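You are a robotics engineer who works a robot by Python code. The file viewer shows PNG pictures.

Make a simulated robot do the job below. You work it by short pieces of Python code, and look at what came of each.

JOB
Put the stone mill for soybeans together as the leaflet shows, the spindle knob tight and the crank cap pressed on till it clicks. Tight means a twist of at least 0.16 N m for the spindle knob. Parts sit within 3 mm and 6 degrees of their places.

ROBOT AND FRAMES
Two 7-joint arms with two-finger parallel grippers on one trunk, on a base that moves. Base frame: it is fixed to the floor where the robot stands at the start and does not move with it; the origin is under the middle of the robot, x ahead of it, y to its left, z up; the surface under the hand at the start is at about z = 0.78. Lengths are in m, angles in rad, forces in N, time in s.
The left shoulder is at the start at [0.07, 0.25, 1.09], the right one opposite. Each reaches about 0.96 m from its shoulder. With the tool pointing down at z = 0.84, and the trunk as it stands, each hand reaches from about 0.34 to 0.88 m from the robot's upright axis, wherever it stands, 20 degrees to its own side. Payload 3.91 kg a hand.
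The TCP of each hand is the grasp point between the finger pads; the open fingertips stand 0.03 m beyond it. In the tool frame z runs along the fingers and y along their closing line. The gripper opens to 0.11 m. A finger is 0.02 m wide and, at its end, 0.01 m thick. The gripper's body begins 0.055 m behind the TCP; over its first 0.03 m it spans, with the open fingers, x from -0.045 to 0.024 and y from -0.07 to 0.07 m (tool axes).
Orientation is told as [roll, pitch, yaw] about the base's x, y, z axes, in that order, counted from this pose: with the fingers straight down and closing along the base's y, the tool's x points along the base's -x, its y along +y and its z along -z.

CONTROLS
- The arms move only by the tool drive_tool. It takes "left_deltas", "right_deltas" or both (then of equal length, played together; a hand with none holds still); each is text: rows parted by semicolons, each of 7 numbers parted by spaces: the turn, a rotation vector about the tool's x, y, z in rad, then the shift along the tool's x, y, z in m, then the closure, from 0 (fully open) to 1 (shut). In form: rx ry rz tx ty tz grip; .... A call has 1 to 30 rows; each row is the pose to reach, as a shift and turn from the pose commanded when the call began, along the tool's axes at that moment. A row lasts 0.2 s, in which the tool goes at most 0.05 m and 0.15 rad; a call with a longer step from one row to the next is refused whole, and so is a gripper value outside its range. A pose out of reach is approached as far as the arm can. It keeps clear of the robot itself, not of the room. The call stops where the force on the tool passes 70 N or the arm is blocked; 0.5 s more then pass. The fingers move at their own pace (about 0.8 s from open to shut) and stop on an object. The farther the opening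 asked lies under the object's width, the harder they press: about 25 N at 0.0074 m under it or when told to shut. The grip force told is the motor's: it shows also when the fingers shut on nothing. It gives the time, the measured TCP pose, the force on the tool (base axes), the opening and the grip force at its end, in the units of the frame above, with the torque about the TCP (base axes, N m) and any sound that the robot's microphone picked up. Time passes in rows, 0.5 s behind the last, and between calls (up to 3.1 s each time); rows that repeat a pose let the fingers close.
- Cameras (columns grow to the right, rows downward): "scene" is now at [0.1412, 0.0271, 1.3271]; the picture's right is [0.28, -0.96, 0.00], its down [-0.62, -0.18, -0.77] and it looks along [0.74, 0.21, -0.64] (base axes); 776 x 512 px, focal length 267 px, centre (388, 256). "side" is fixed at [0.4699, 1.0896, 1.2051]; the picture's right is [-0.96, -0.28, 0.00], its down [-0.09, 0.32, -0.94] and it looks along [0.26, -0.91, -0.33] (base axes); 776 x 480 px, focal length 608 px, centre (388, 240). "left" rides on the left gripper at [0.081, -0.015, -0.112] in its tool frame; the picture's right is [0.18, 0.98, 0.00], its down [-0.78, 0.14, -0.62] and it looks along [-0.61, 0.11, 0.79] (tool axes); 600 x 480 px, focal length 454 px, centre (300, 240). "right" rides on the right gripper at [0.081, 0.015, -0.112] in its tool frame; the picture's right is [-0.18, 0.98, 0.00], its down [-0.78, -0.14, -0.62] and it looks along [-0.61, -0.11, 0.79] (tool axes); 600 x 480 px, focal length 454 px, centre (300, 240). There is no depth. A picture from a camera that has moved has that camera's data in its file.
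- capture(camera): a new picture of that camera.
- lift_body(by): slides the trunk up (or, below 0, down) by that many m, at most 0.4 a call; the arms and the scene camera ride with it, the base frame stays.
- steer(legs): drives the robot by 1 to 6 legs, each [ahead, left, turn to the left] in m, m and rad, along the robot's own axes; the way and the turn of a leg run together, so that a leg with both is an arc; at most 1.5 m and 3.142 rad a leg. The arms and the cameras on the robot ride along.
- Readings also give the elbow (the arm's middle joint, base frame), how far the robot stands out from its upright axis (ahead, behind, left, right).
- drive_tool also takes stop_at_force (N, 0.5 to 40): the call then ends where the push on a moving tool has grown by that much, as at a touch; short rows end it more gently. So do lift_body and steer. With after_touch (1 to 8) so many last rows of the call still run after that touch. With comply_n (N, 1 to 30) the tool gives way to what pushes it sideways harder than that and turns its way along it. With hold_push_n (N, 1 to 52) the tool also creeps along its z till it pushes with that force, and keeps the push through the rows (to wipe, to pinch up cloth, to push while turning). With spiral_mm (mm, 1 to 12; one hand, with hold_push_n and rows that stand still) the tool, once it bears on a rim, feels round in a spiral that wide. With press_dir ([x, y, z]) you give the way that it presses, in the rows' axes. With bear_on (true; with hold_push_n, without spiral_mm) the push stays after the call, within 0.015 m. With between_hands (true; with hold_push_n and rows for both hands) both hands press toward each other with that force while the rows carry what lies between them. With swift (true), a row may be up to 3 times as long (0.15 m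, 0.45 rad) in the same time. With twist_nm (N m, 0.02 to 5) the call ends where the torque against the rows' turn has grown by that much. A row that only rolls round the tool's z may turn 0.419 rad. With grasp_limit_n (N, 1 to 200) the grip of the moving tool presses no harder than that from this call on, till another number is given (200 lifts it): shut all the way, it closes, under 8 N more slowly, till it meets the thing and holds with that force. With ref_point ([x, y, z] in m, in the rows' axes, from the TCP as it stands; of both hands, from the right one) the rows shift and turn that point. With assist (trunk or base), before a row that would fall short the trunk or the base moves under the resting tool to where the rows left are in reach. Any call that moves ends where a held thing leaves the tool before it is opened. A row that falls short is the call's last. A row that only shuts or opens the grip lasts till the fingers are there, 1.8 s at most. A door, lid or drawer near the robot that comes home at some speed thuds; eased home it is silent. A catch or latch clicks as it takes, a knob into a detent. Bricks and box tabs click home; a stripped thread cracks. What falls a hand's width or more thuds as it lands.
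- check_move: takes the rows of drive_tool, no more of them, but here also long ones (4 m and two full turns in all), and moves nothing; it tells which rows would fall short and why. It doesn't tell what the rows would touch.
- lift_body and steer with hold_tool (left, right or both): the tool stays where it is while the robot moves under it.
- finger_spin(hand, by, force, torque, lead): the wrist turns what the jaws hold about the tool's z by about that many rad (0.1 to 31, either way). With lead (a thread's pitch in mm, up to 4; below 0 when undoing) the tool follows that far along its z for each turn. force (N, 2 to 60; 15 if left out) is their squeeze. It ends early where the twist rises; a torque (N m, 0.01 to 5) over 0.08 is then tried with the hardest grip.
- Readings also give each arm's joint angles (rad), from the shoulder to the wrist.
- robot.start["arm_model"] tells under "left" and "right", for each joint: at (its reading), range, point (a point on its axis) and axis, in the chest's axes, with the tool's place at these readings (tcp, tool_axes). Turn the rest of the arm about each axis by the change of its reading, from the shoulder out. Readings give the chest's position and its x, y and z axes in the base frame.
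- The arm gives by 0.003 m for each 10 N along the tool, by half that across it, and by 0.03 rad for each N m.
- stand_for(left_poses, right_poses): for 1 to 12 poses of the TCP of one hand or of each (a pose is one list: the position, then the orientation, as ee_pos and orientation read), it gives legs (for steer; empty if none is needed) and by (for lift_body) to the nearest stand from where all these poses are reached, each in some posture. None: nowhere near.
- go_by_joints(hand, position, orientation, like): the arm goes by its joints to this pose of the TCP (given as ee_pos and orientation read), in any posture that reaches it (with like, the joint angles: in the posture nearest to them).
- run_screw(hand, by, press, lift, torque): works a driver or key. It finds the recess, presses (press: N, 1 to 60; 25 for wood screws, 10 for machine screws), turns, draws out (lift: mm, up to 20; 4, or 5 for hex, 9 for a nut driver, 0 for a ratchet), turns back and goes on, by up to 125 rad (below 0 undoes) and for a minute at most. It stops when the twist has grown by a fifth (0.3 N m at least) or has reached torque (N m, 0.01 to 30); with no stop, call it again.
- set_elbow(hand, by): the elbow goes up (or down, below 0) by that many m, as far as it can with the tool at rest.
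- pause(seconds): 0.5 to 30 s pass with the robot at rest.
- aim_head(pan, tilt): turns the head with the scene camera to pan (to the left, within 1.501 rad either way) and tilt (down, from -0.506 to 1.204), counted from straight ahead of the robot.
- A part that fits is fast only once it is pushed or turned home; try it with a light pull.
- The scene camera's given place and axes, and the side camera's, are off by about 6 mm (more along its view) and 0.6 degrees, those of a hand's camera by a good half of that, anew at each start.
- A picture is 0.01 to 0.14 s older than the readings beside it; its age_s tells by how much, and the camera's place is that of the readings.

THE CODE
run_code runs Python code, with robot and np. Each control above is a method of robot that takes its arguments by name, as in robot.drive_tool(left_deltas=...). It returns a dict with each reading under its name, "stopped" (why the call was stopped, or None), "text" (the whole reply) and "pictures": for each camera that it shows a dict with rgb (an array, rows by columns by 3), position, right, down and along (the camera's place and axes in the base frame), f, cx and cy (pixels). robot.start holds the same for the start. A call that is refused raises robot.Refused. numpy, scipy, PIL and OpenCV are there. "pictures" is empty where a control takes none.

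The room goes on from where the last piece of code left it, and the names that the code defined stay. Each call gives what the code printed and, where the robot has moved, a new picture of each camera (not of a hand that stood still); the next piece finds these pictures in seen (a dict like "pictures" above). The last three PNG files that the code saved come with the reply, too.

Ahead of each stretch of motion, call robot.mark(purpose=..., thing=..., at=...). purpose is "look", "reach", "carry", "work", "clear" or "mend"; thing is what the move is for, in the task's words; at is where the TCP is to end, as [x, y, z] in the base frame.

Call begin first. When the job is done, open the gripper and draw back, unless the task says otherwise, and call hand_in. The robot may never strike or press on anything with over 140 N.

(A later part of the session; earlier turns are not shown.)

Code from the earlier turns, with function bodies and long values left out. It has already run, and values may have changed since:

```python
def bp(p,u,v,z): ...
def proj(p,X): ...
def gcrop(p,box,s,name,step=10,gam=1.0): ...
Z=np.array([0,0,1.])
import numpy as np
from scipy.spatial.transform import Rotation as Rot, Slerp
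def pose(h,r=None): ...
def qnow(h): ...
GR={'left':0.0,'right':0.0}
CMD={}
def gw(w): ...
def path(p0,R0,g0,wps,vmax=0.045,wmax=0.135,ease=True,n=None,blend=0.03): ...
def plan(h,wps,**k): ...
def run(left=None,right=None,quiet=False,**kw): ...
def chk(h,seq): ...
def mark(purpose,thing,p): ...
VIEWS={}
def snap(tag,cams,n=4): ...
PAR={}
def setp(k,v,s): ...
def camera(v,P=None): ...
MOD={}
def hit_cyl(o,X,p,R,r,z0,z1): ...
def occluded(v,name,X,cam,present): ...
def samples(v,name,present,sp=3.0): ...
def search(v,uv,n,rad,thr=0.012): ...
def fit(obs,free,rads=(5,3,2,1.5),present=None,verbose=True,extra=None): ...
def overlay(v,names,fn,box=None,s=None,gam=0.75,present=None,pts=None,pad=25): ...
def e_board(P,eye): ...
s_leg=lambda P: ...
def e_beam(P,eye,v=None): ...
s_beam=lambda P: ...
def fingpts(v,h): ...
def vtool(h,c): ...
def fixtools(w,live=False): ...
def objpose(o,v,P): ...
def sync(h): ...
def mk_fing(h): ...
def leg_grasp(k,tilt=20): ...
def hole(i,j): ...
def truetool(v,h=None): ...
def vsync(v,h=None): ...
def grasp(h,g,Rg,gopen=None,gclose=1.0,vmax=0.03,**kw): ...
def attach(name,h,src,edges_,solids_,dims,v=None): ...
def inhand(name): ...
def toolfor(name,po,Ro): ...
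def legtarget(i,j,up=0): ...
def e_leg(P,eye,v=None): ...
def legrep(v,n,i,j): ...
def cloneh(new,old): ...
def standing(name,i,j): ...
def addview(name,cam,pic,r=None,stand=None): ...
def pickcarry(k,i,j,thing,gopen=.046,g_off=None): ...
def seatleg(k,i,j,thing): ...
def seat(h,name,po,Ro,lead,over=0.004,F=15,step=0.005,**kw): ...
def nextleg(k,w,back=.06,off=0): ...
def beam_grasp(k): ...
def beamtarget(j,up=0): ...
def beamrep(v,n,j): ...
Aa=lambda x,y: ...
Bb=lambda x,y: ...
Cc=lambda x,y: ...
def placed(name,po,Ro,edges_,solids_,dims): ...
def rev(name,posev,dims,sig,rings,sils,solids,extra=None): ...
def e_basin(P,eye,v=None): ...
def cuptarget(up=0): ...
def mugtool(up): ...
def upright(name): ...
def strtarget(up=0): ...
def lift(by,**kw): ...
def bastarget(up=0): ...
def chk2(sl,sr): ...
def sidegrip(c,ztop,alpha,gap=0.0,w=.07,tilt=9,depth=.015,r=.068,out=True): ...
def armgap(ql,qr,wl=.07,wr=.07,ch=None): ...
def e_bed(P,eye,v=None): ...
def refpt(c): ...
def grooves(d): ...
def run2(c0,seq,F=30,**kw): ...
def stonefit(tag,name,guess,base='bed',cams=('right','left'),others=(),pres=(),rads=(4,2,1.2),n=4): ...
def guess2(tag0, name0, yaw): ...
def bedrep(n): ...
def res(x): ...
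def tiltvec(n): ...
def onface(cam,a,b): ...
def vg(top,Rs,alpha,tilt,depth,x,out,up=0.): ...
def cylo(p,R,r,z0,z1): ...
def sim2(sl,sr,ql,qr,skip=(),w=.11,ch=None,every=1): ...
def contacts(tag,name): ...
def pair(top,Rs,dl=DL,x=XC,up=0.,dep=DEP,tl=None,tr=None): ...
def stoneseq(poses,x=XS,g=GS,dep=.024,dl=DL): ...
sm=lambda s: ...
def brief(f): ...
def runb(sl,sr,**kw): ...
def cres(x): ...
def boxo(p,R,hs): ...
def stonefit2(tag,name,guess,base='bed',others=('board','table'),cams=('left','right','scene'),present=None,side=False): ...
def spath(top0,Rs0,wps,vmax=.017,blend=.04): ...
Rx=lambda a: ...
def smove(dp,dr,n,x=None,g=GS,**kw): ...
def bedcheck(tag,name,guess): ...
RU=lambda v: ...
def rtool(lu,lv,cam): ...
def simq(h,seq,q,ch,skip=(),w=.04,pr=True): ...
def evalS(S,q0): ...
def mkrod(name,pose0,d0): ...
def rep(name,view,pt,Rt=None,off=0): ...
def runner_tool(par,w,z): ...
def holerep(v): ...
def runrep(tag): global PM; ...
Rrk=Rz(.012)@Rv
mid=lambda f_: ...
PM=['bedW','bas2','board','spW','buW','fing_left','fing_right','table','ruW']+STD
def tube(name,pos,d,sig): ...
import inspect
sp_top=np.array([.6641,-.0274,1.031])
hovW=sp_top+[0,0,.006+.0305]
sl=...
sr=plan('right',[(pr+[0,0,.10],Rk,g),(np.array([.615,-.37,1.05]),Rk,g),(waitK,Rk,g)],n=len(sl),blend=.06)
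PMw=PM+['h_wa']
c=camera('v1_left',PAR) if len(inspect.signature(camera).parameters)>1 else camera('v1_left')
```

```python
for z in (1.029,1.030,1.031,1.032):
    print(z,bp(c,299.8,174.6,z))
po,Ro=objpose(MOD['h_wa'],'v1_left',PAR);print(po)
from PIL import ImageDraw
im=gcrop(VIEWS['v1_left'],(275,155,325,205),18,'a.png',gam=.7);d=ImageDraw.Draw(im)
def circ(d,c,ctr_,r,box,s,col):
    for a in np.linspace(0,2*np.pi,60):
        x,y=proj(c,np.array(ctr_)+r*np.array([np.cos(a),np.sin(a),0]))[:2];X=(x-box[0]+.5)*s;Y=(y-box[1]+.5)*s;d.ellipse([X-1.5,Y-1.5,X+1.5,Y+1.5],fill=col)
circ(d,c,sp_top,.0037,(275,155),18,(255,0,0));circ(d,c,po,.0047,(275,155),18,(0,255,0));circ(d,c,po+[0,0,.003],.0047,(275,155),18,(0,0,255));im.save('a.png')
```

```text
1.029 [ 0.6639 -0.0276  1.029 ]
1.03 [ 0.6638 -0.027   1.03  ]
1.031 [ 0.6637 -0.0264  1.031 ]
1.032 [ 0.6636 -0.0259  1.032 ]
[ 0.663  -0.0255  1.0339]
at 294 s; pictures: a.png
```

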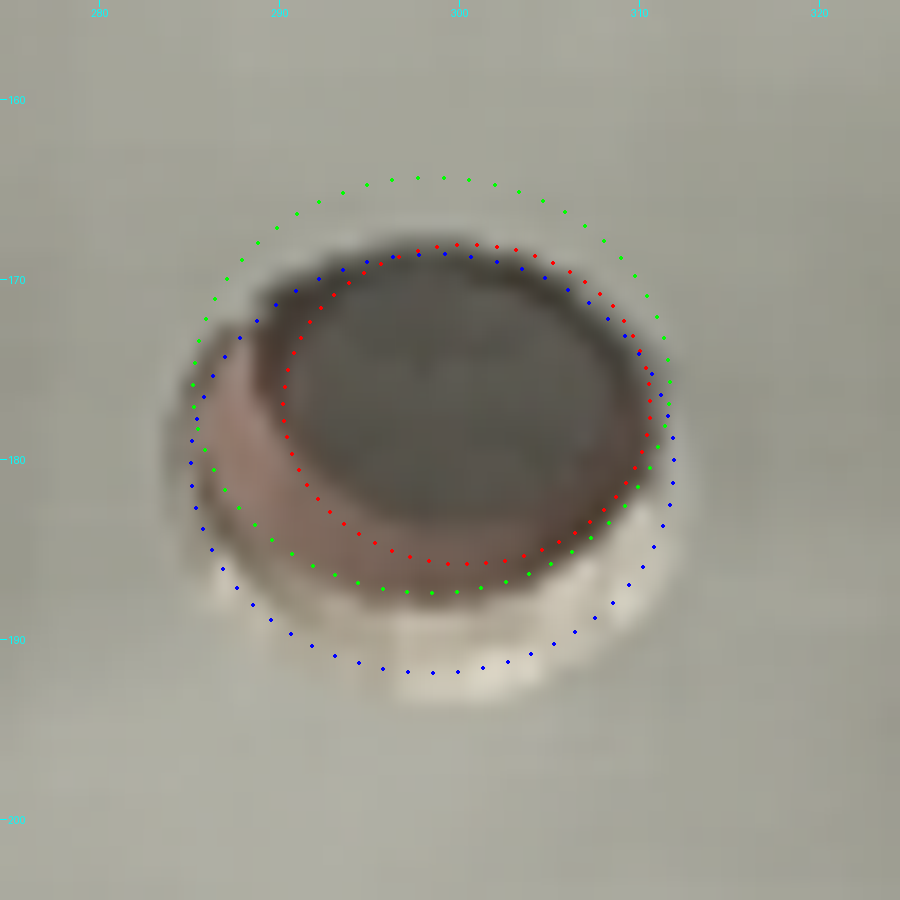

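```python
vsync('v1_left')
Ro=upright('h_wa')
tgt=np.array([.6639,-.0271,1.0141])
p,R=toolfor('h_wa',tgt,Ro)
mark('carry','washer',p)
g=GR['left']
sl=[(p+[0,0,z],R,g) for z in (.0195,.0185,.016,.013,.009,.005,.002,0,-.002,-.003)]
r=run(left=sl,stop_at_force=3.5)
snap('v2',['left','side'])
fit({'v2_left':['ruW','h_wa','fing_left','bas2']},['view_v2_left'],rads=(6,4,2,1.5),present=PMw)
rep('h_wa','v2_left',tgt)
overlay('v2_left',['ruW','spW','buW','h_wa','fing_left'],'a.png',box=(200,80,400,290),s=5,present=PMw)
gcrop(VIEWS['v2_side'],(415,115,475,170),16,'b.png')
```

```text
vsync left [-1.1912  1.8916 -2.6345] [ 0.0022 -0.0031 -0.0081]
t 296.9 stopped: stopped in row 10 (left hand): the force on the tool changed by as much as was asked; the commanded pose now lies on the row's line, as far along as the tool got
  left p [ 0.6629 -0.0262  1.0451] z [-0.006  0.002 -1.   ] x [-0.008  1.     0.002] F [ 0.1 -0.4 -0.2] Tq [0.02 0.01 0.05] w 0.0307 ff 24.9 q [ 1.09  1.09 -1.48  2.38  1.18 -1.5   0.73]
  | left joints allow a turn about the tool's z of: [3.84, -2.269]
  | stops so far: 1, the hardest at 72 N
  | stopped in row 10 (left hand): the force on the tool changed by as much as was asked; the commanded pose now lies on the row's line, as far along as the tool got
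{'v2_left': (309, 0.3)}
h_wa off mm [-0.9324 -0.4585 -0.2759] rot deg [ 0.0832  0.2536 -0.    ]
a.png v2_left box (200, 80, 400, 290) scale 5.000
at 297 s; pictures: scene, left, side, a.png, b.png
```

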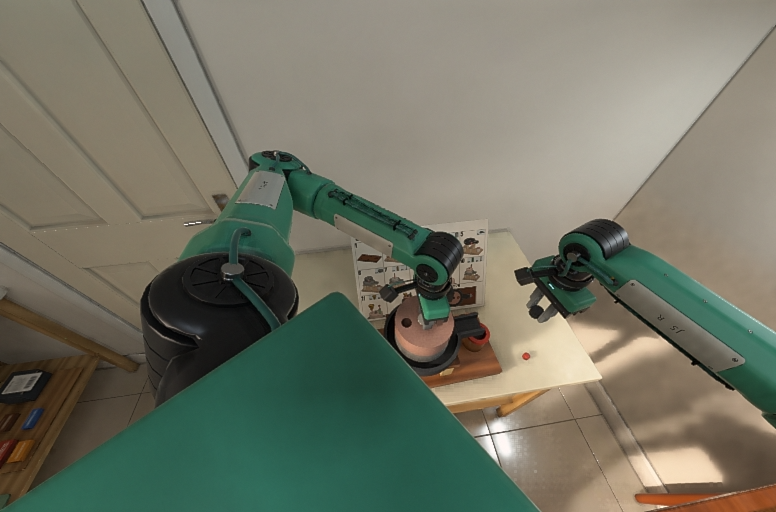

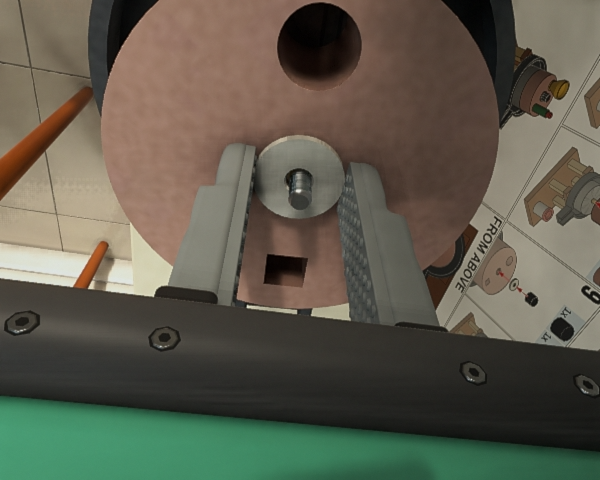

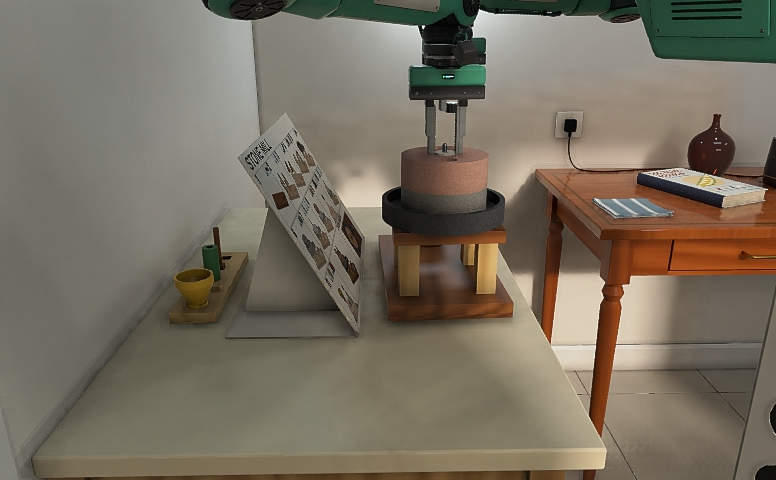

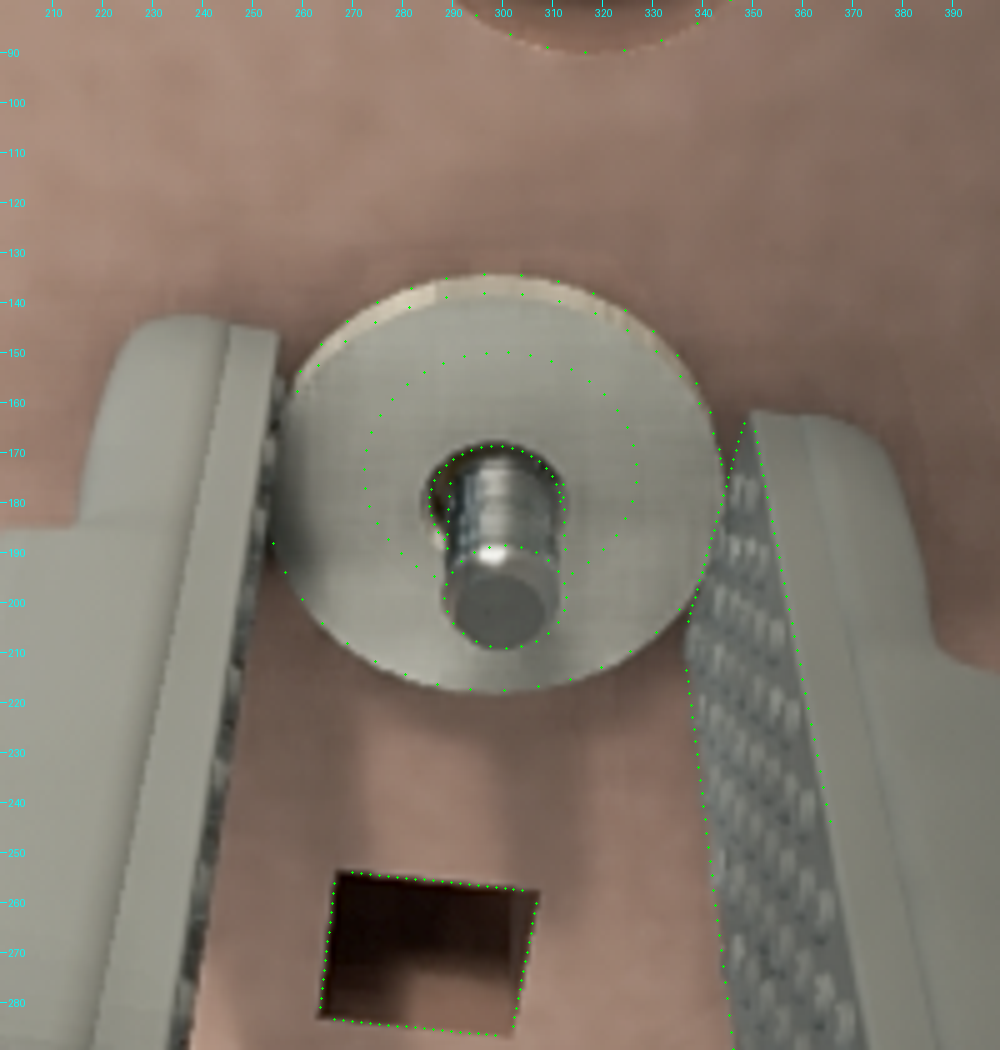

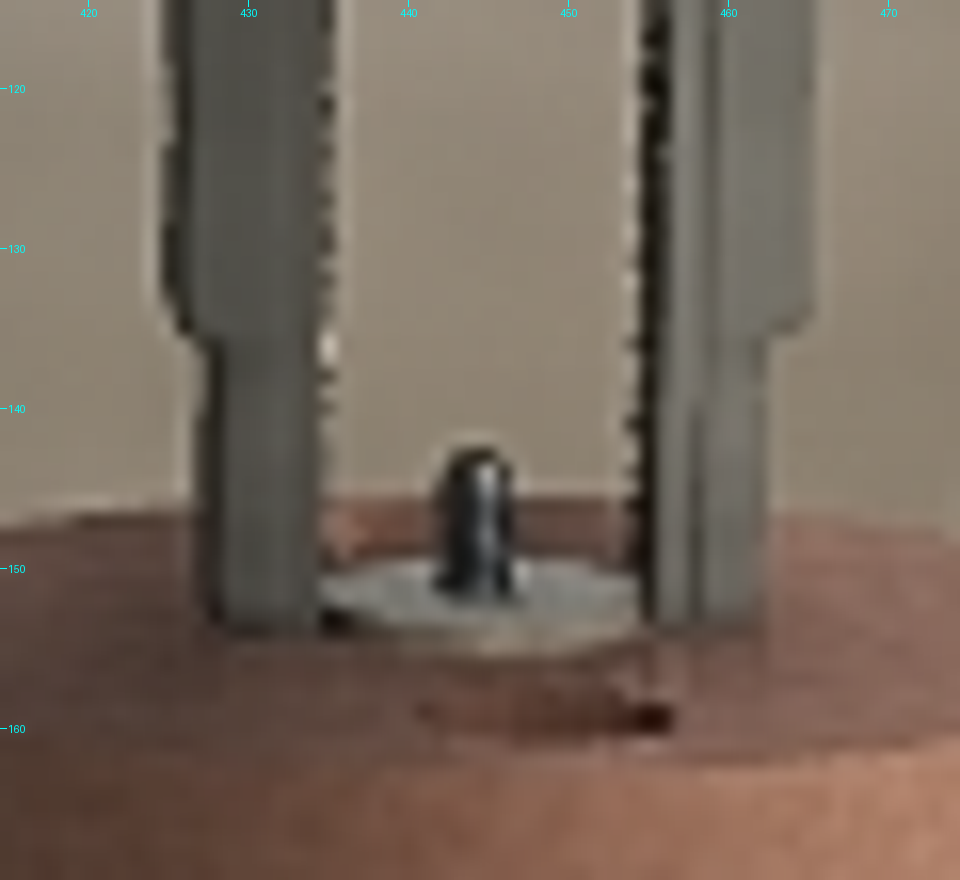

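```python
c=camera('v2_left',PAR)
for z in (1.029,1.030,1.031,1.032): print(z,bp(c,299.5,201.7,z))
vsync('v2_left');pl,Rl=CMD['left']
go=gw(.040)
gP=np.array([1.0526,-.0995,.866])
hovP=gP+[0,0,.055]
s0=[(pl,Rl,gw(.036)),(pl+[0,0,.001],Rl,go)]
sl=s0+path(s0[-1][0],Rl,go,[(pl+[0.003,0,.05],Rrk,go),(np.array([.86,-.06,1.135]),Rrk,gw(.035)),(np.array([1.048,-.0995,1.125]),Rrk,gw(.03)),(hovP,Rrk,gw(.03))],blend=.05)
pr,Rr=CMD['right'];g=GR['right']
spT=np.array([.6638,-.027,1.0305])
pK,RK=toolfor('h_kn',spT+[0,0,.008],upright('h_kn'))
nw=7
sr=[(pr,Rr,g)]*nw+plan('right',[(pK+[-.004,-.025,.02],RK,g),(pK,RK,g)],n=len(sl)-nw-3,blend=.02);sr+=[sr[-1]]*3
print(len(sl),len(sr),pK)
sim2(sl,sr,qnow('left'),qnow('right'),skip=('knob','spM','runM'),w=.04)
chk2(sl,sr)
```

```text
1.029 [ 0.6635 -0.0283  1.029 ]
1.03 [ 0.6634 -0.0277  1.03  ]
1.031 [ 0.6633 -0.027   1.031 ]
1.032 [ 0.6631 -0.0264  1.032 ]
19 19 [ 0.6643 -0.0272  1.0724]
L (0.0232, 'pin', 'fing', 18) R (0.0763, 'bed', 'fing', 15) gap (0.084, 'body', 'cam', 3) ik 0.0001 [ 1.06  0.92 -1.4   1.04  1.42 -1.22 -0.44] [ 1.24 -0.28 -1.57  1.5  -1.89  1.65 -0.96]
check2: every row is in reach
at 297 s; pictures: scene, side
```

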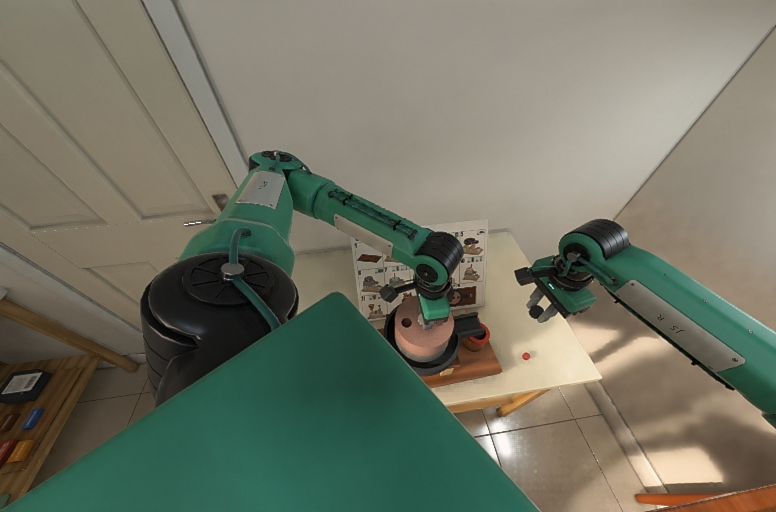

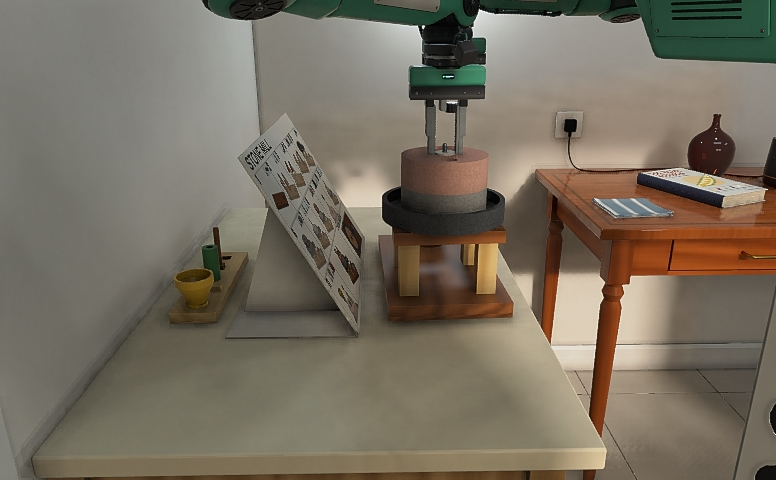

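```python
spT=np.array([.6636,-.027,1.031])
mark('carry','spindle knob',pK)
r=run(left=sl,right=sr)
snap('w1',['left','side','scene','right'])
setp('waW',[.6632,-.0275,1.0141],[.001,.001,.0003]);MOD['waW']=dict(MOD['wash'],pose='waW')
PM=PM+['waW'];PMk=PM+['h_kn']
```

```text
t 301.6 stopped: None
  left p [ 1.0548 -0.0967  0.9227] z [ 0.001 -0.001 -1.   ] x [-0.016  1.    -0.001] F [-0.6 -0.3  0.4] Tq [-0.02  0.03 -0.04] w 0.03 ff 0.1 q [ 1.07  0.94 -1.4   1.08  1.41 -1.22 -0.42]
  right p [ 0.6654 -0.0263  1.0722] z [-0.005 -0.007 -1.   ] x [-0.17   0.985 -0.006] F [0.4 0.3 0. ] Tq [-0.02  0.01  0.05] w 0.0271 ff 24.3 q [ 1.25 -0.28 -1.57  1.52 -1.89  1.65 -0.95]
  | left joints allow a turn about the tool's z of: [2.443, -3.491]
  | right joints allow a turn about the tool's z of: [2.618, -2.094]
  | stops so far: 1, the hardest at 72 N
at 302 s; pictures: scene, right, left, side
```

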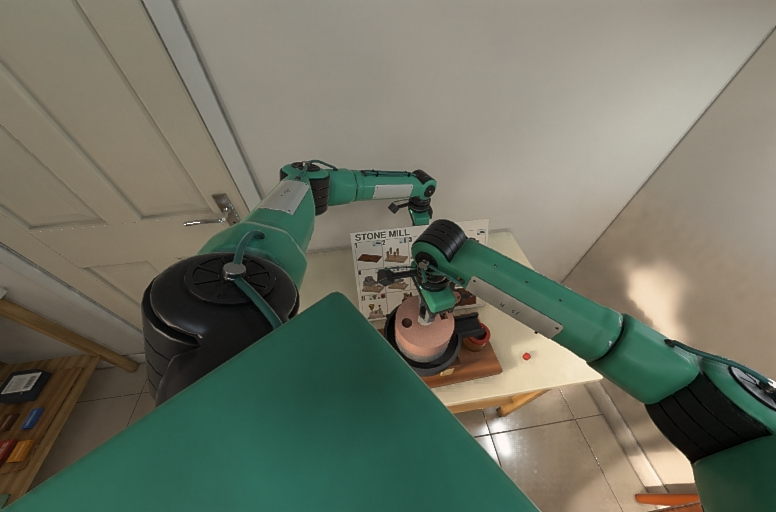

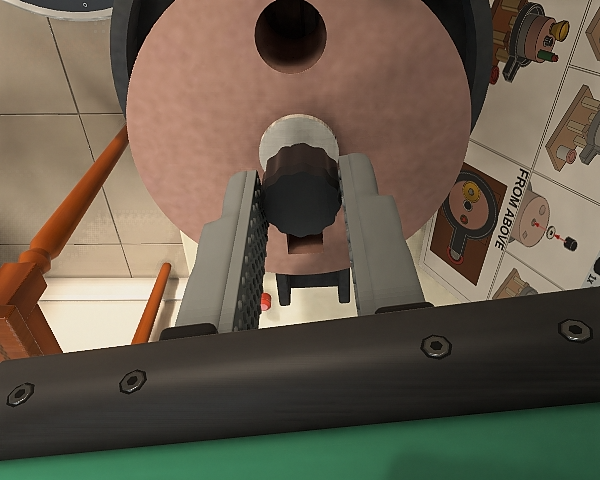

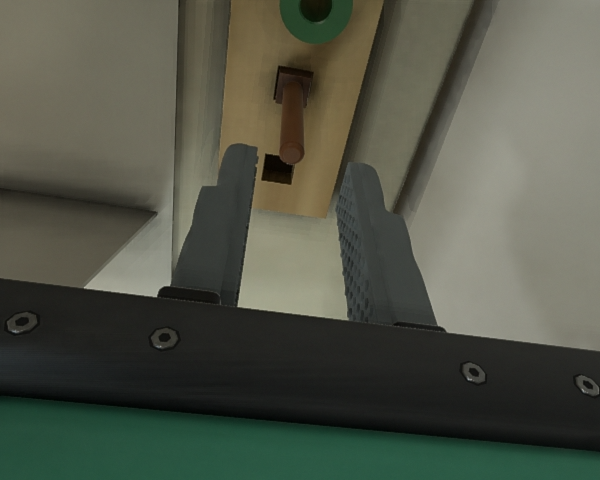

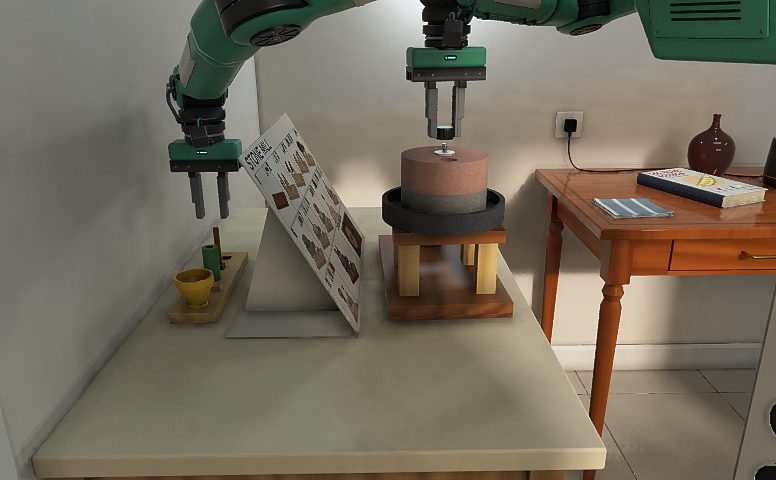

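```python
fit({'w1_right':['ruW','h_kn','fing_right','bas2']},['view_w1_right'],rads=(8,5,3,2,1.5),present=PMk)
print(PAR['view_w1_right'])
fit({'w1_right':['waW']},['waW'],rads=(4,2,1.5),present=PMk)
overlay('w1_right',['ruW','waW','h_kn','fing_right'],'a.png',box=(110,0,490,300),s=3.5,present=PMk)
rep('h_kn','w1_right',spT)
overlay('w1_side',['ruW','spW','waW','h_kn','fing_right'],'b.png',box=(415,110,475,165),s=16,present=PMk)
gcrop(VIEWS['w1_right'],(400,0,600,310),4,'c.png')
```

```text
{'w1_right': (313, 0.28)}
[ 0.0003 -0.0003 -0.0005 -0.      0.0007  0.0026]
waW [ 0.6633 -0.0275  1.0141] +- [0.1 0.2 0.3]
{'w1_right': (43, 0.11)}
a.png w1_right box (110, 0, 490, 300) scale 3.500
h_kn off mm [0.6543 0.3214 6.2967] rot deg [-0.1281  0.0274  0.    ]
b.png w1_side box (415, 110, 475, 165) scale 16.000
at 302 s; pictures: a.png, b.png, c.png
```

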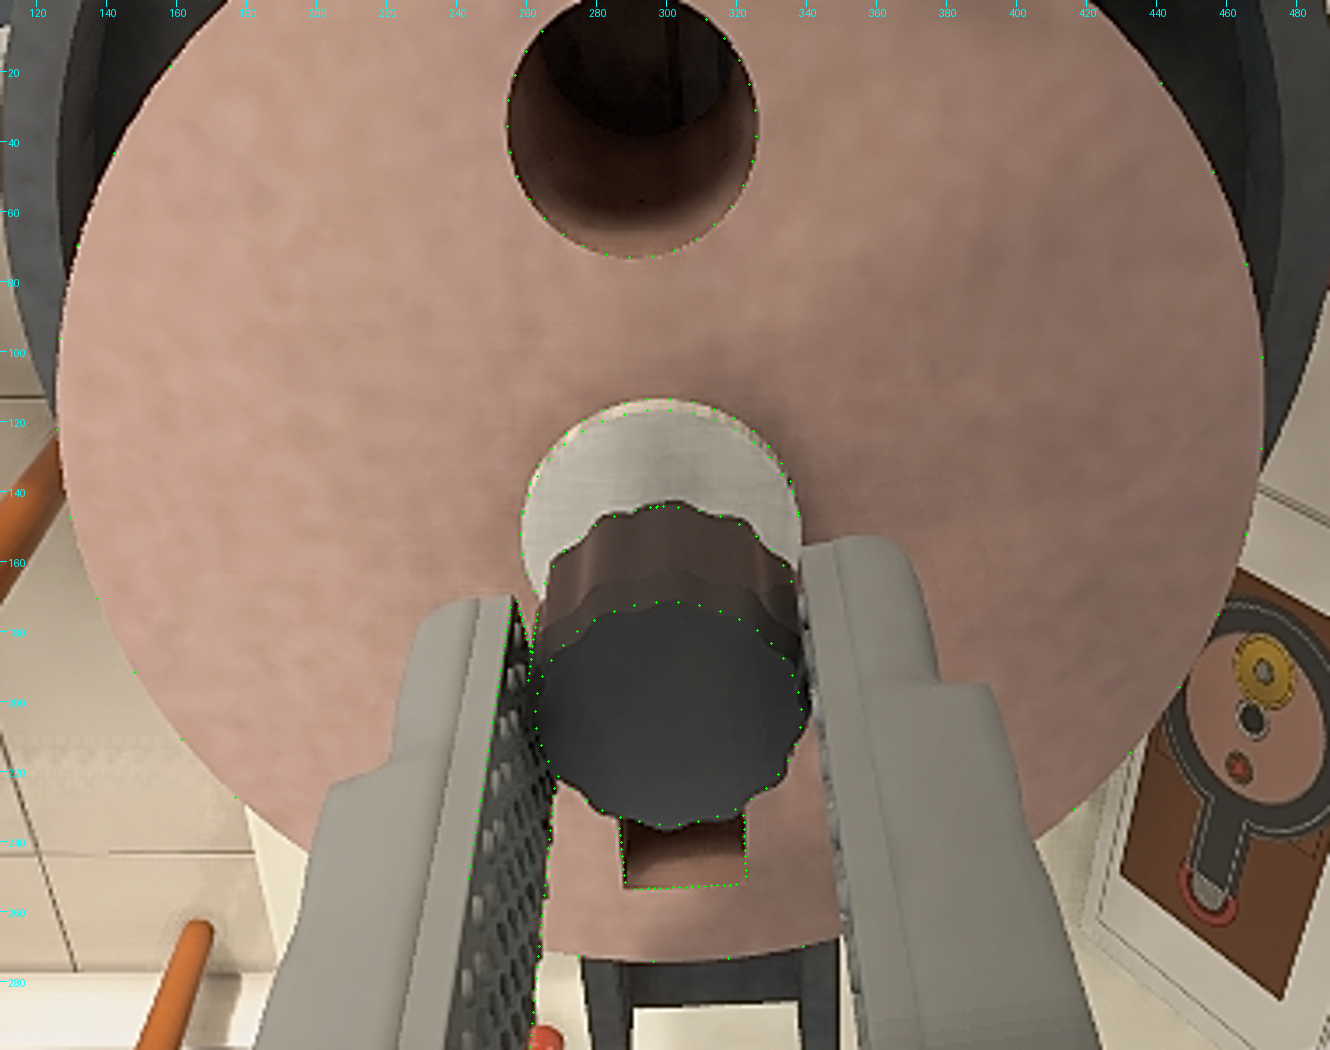

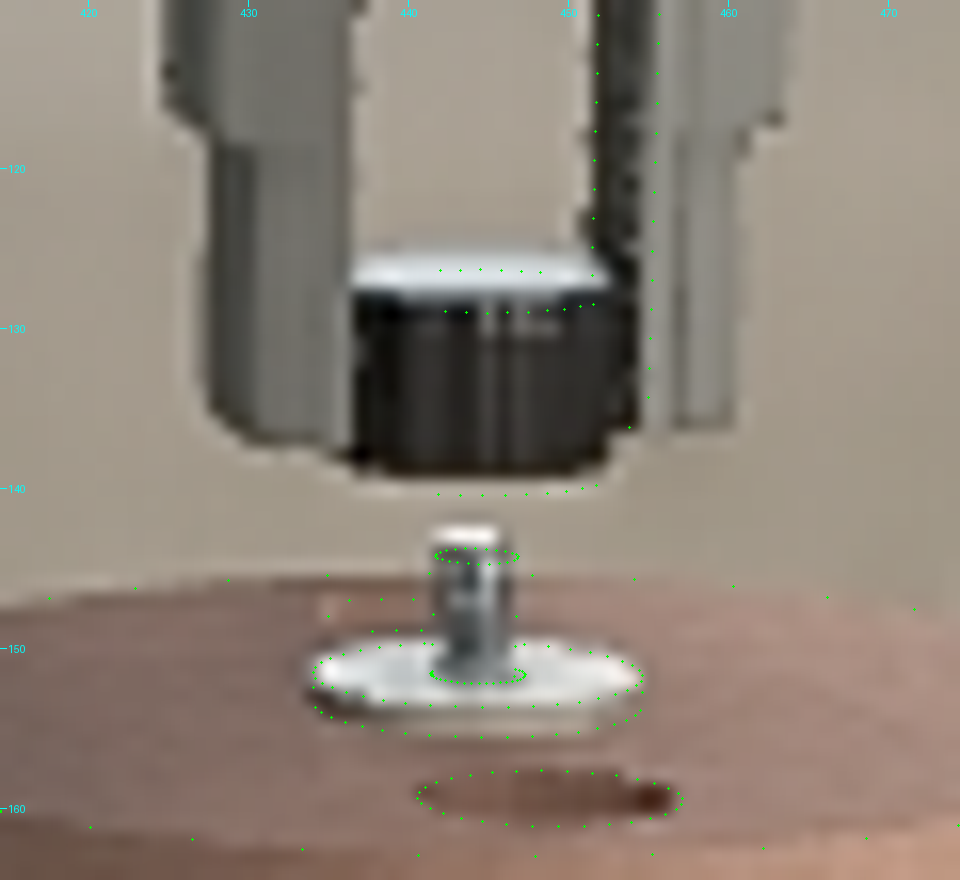

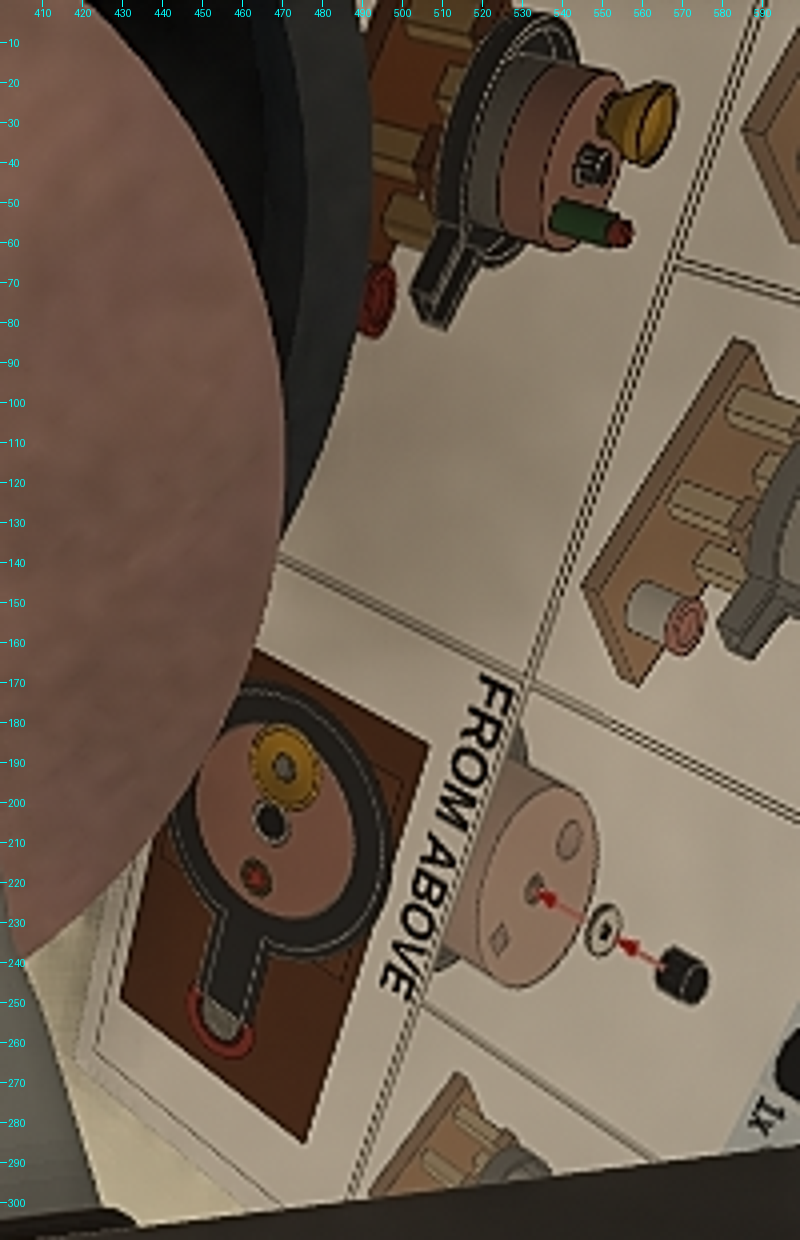

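```python
np.set_printoptions(linewidth=220)
snap('w2',['side'],n=12)
a=VIEWS['w2_side']['rgb'].astype(float).mean(2)
print('   ',np.arange(433,457))
for y in list(range(135,156)): print(y,a[y,433:457].round().astype(int))
cs=camera('w2_side',PAR)
po,Ro=objpose(MOD['h_kn'],'w1_right',PAR)
print(proj(cs,po),proj(cs,spT),proj(cs,spT-[0,0,.006]),proj(cs,PAR['waW']+[0,0,.003]))
```

```text
[433 434 435 436 437 438 439 440 441 442 443 444 445 446 447 448 449 450 451 452 453 454 455 456]
135 [ 85  79  85  99  10  13  11  20  29  27  19  21  40  23  39  29  26  25  25  22  30  15 117 113]
136 [ 82  79  86  99  12  13  11  20  30  26  19  21  38  22  37  29  26  25  25  18  18  21 108 106]
137 [ 67  60  80  95  13  10  11  20  30  25  18  22  36  22  36  30  24  25  21  19  94 124 115 111]
138 [140 125  80  31   1  11   9  16  26  22  16  19  33  19  35  27  20  18  14  16 104 129 123 121]
139 [126 130 141 136  55  62  24  19  23  23  21  22  26  20  26  24  25  25  61  85 142 124 121 120]
140 [124 125 130 136 143 152 159 140 141 143 143 142 140 140 140 140 160 156 150 138 132 122 122 122]
141 [126 127 129 131 132 133 134 137 138 138 136 136 136 135 137 136 134 133 133 131 129 124 124 124]
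142 [127 127 128 129 129 129 129 131 129 128 125 122 125 127 130 130 130 130 129 129 127 123 124 123]
143 [127 127 128 128 129 129 129 130 133 184 241 241 240 117 132 130 130 129 129 127 126 125 125 125]
144 [128 130 130 131 131 131 132 133 138  72  58  88 122  81 135 131 130 129 129 127 127 126 126 126]
145 [141 142 142 144 143 143 144 133 141  86  88  56 186 109 143 137 135 134 133 130 130 130 129 128]
146 [ 72  69  67  70  70  71  72  73  80  56  61  45 136  54  98 102 106 109 114 114 117 119 118 118]
147 [ 83  80 103  95  86  84  86  85  88  50  95  92 133  58 112 112 111 116 116 117 116 116 119 121]
148 [ 82  81 109  89  88  87  88  87  89  60  53  61  98  72 101 101 105 111 114 115 116 116 115 116]
149 [ 83  82  76  79  74  71  70  68  73  69  47  52  88  79  93  93  98 101 105 107 110 114 116 114]
150 [ 81  73  72 107 144 167 190 183 200 151  42  42  92  91 201 192 201 153 131 137 104 109 111 114]
151 [ 74 111 229 208 204 201 185 182 194  86  61  81 102 127 187 194 199 210 218 223 214 140 104 113]
152 [ 78 100 207 214 207 202 181 177 179 135  96  99 123 111 143 192 197 207 214 216 231 206 106 108]
153 [ 84  42  40  97  99 194 187 181 203 205 175 163 187 184 201 208 212 202 191 165 140 102 100 106]
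154 [ 85  81  42  40  45  66  74  88  96 103 105 106 115 121 124 123 125 130 133 110 112 103 102 108]
155 [ 85  89  97  89  88  78  84  99 109 117 118 119 130 135 140 141 133 137 129 104  95 100 101 104]
[444.2021 138.767 ] [444.4897 142.7783] [444.3822 146.6216] [444.3836 151.6026]
at 302 s; pictures: none, as the robot has not moved
```

```python
vsync('w1_right')
spT=np.array([.6640,-.027,1.031])
p,R=toolfor('h_kn',spT,upright('h_kn'));pK0=p.copy();RK=R
print(np.degrees(np.cross(R[:,2],-Z)))
mark('carry','spindle knob',p-[0,0,.004])
g=GR['right']
sr=[(p+[0,0,z],R,g) for z in (.004,.002,0,-.002,-.004,-.006,-.008,-.010,-.012,-.014)]
r=run(right=sr,stop_at_force=4)
snap('w3',['side','right'])
fit({'w3_right':['ruW','h_kn','fing_right','bas2']},['view_w3_right'],rads=(8,5,3,2,1.5),present=PMk)
rep('h_kn','w3_right',spT)
overlay('w3_right',['ruW','waW','h_kn','fing_right'],'a.png',box=(200,80,400,280),s=5,present=PMk)
gcrop(VIEWS['w3_side'],(415,110,475,165),16,'b.png')
```

```text
vsync right [ 0.4697  0.3958 -1.2031] [-0.0022  0.0005 -0.0031]
[ 0.2222 -0.2182  0.    ]
t 303.3 stopped: stopped in row 6 (right hand): the force on the tool changed by as much as was asked; the commanded pose now lies on the row's line, as far along as the tool got
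  right p [ 0.665  -0.0259  1.0637] z [-0.006 -0.006 -1.   ] x [-0.17   0.985 -0.005] F [-0.6  0.6 -0.4] Tq [0.02 0.01 0.02] w 0.0271 ff 23.8 q [ 1.24 -0.28 -1.58  1.51 -1.9   1.64 -0.95]
  | right joints allow a turn about the tool's z of: [2.793, -2.094]
  | stops so far: 1, the hardest at 72 N
  | stopped in row 6 (right hand): the force on the tool changed by as much as was asked; the commanded pose now lies on the row's line, as far along as the tool got
{'w3_right': (333, 0.3)}
h_kn off mm [-0.0617  0.967  -1.8069] rot deg [-0.0857  0.04    0.    ]
a.png w3_right box (200, 80, 400, 280) scale 5.000
at 303 s; pictures: scene, right, side, a.png, b.png
```

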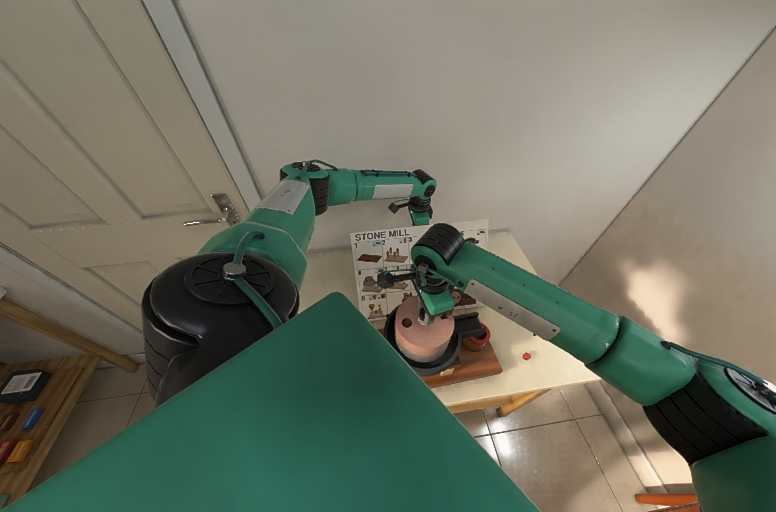

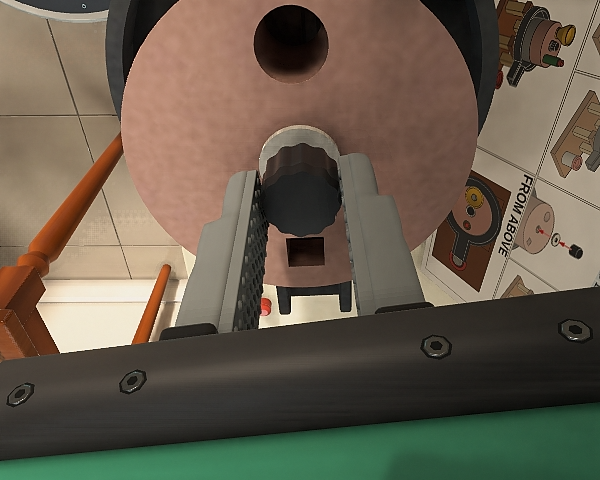

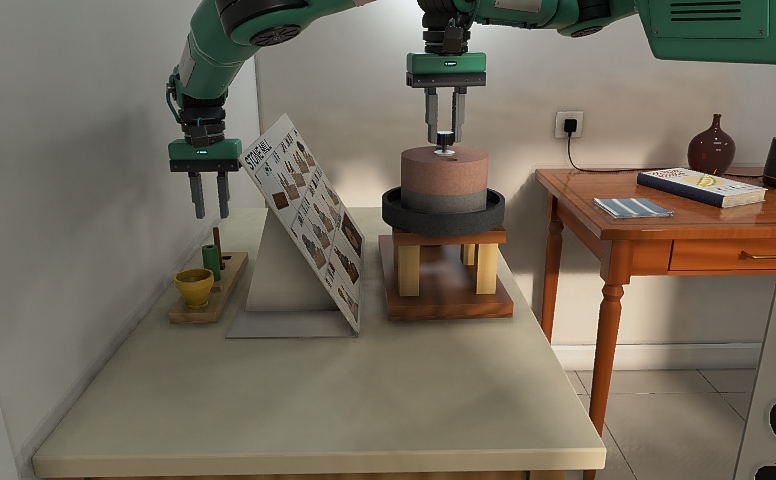

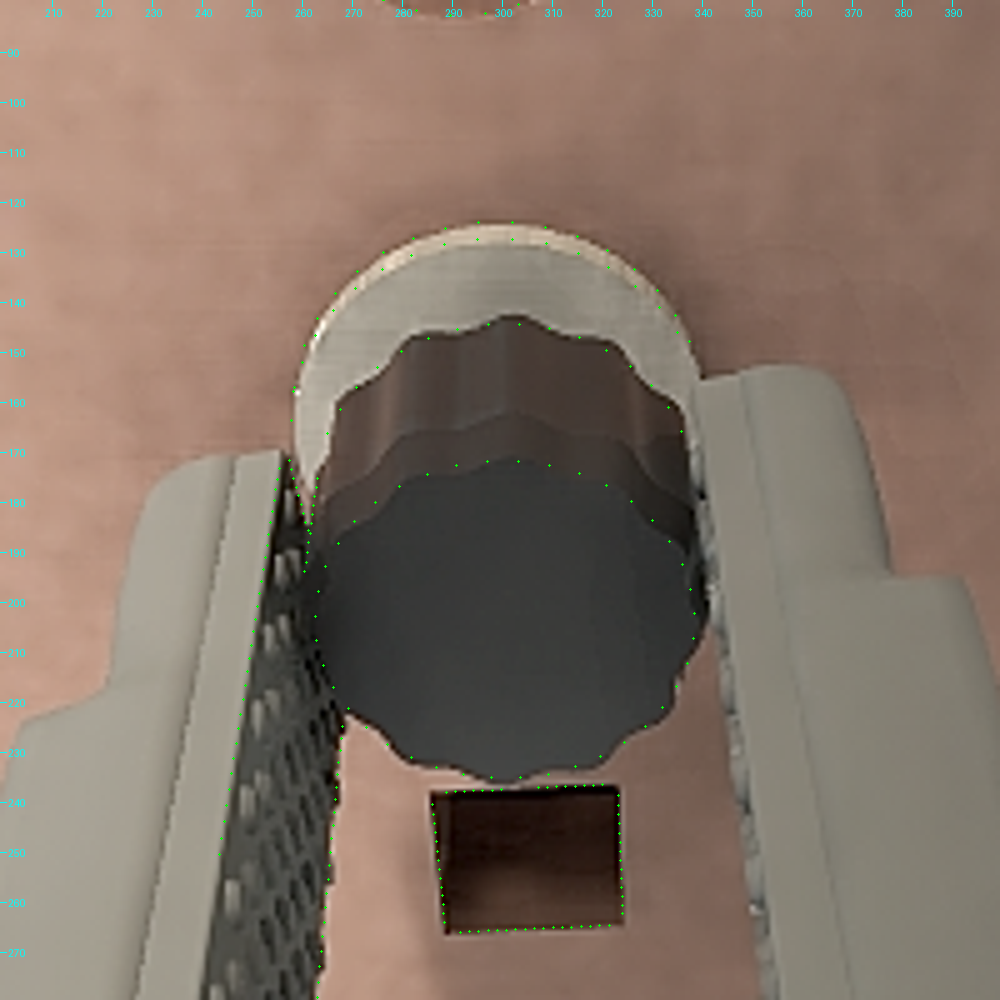

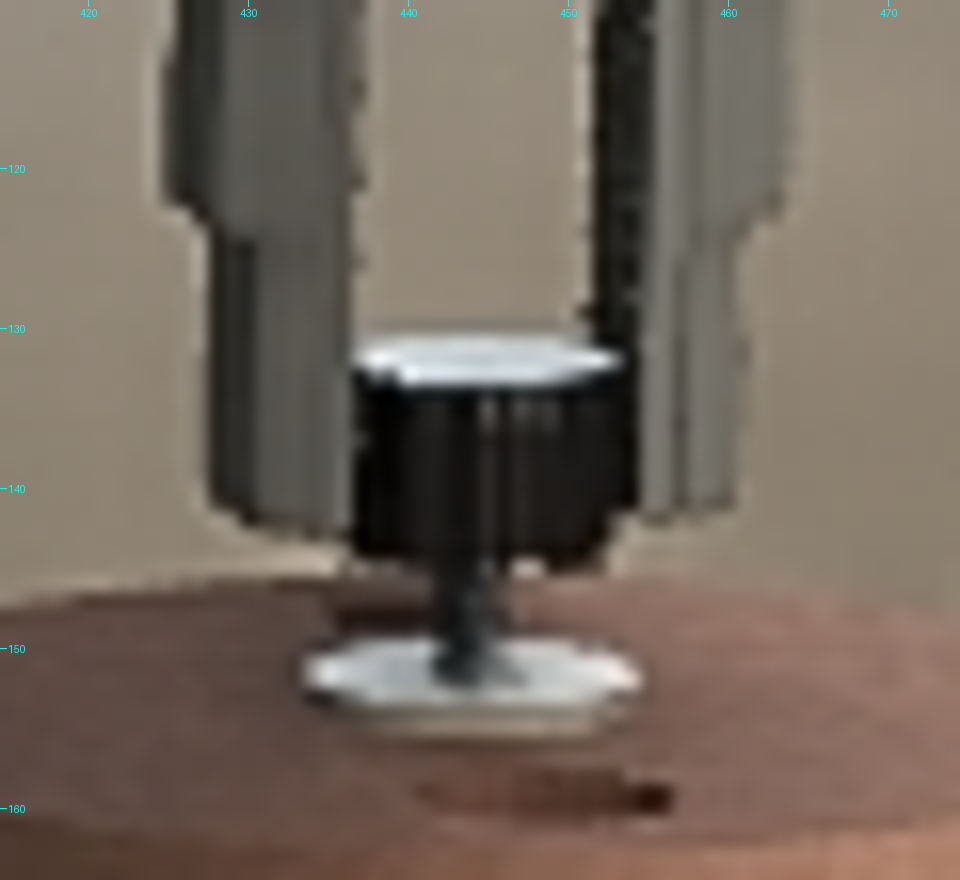

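```python
vsync('w3_right')
p0,R0=CMD['right']
po,Ro=objpose(MOD['h_kn'],'w3_right',PAR)
ax=np.array([.6640,-.0266,po[2]])
def turnrows(p0,R0,po,ax,angs,g,pitch=0):
    out=[]
    for i,a in enumerate(angs):
        Q=Rot.from_rotvec([0,0,-a]).as_matrix()
        f=min(1,(i+1)/2)
        out.append((po+(ax-po)*f+Q@(p0-po)-Z*pitch*a/(2*np.pi),Q@R0,g))
    return out
angs=[0,0,.08,.2]+list(np.arange(.34,2.6,.14))+[2.62,2.65]
sr=turnrows(p0,R0,po,ax,angs,GR['right'])
print(len(sr));chk('right',sr)
mark('work','spindle knob',sr[-1][0])
z0=pose('right')[0][2]
r=run(right=sr,hold_push_n=5,twist_nm=.15)
print(r['text'])
snap('w4',['side','right'])
gcrop(VIEWS['w4_side'],(415,110,475,165),16,'b.png')
```

```text
23
check right : every row is in reach
t 308.1 stopped: None
  right p [ 0.6644 -0.0244  1.0554] z [-0.003  0.008 -1.   ] x [ 0.618 -0.786 -0.008] F [-1.4  0.1  4.1] Tq [0.   0.11 0.03] w 0.0271 ff 24.3 q [ 0.98 -0.3  -1.39  1.51 -2.18  1.85  1.57]
  | right joints allow a turn about the tool's z of: [0.524, -4.712]
  | stops so far: 1, the hardest at 72 N
time: 308.1
left_ee_pos: [1.0373, 0.2128, 0.9231]
left_orientation: [0.001, -0.001, -1.261]
left_force: [0.3, 0.4, -0.7]
left_torque: [0.0, 0.02, 0.0]
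left_grip_width: 0.03
left_finger_force: 0.0
left_joint angles: [1.068, 0.937, -1.395, 1.073, 1.414, -1.223, -0.424]
left_elbow: [0.7846, 0.4557, 1.245]
right_ee_pos: [0.643, 0.1692, 1.0554]
right_orientation: [-0.002, -0.008, 2.531]
right_force: [-1.4, -0.3, 4.1]
right_torque: [-0.03, 0.11, 0.03]
right_grip_width: 0.0271
right_finger_force: 24.3
right_joint angles: [0.981, -0.298, -1.386, 1.508, -2.178, 1.852, 1.571]
right_elbow: [0.4202, -0.1177, 1.1536]
right joints allow a turn about the tool's z of: [0.524, -4.712]
trunk travel left (down, up): [-0.798, 0.142]
robot x, y, heading: [0.2023, 0.2187, -0.699]
stands out: [0.694, 0.29, 0.637, 0.321]
chest position: [0.2044, 0.2181, 1.362]
chest axes: [[0.7647, -0.6444, -0.0034], [0.6444, 0.7647, -0.0023], [0.0041, -0.0004, 1.0]]
head pan, tilt: [0.848, 0.85]
stops so far: 1, the hardest at 72 N
at 308 s; pictures: scene, right, side, b.png
```

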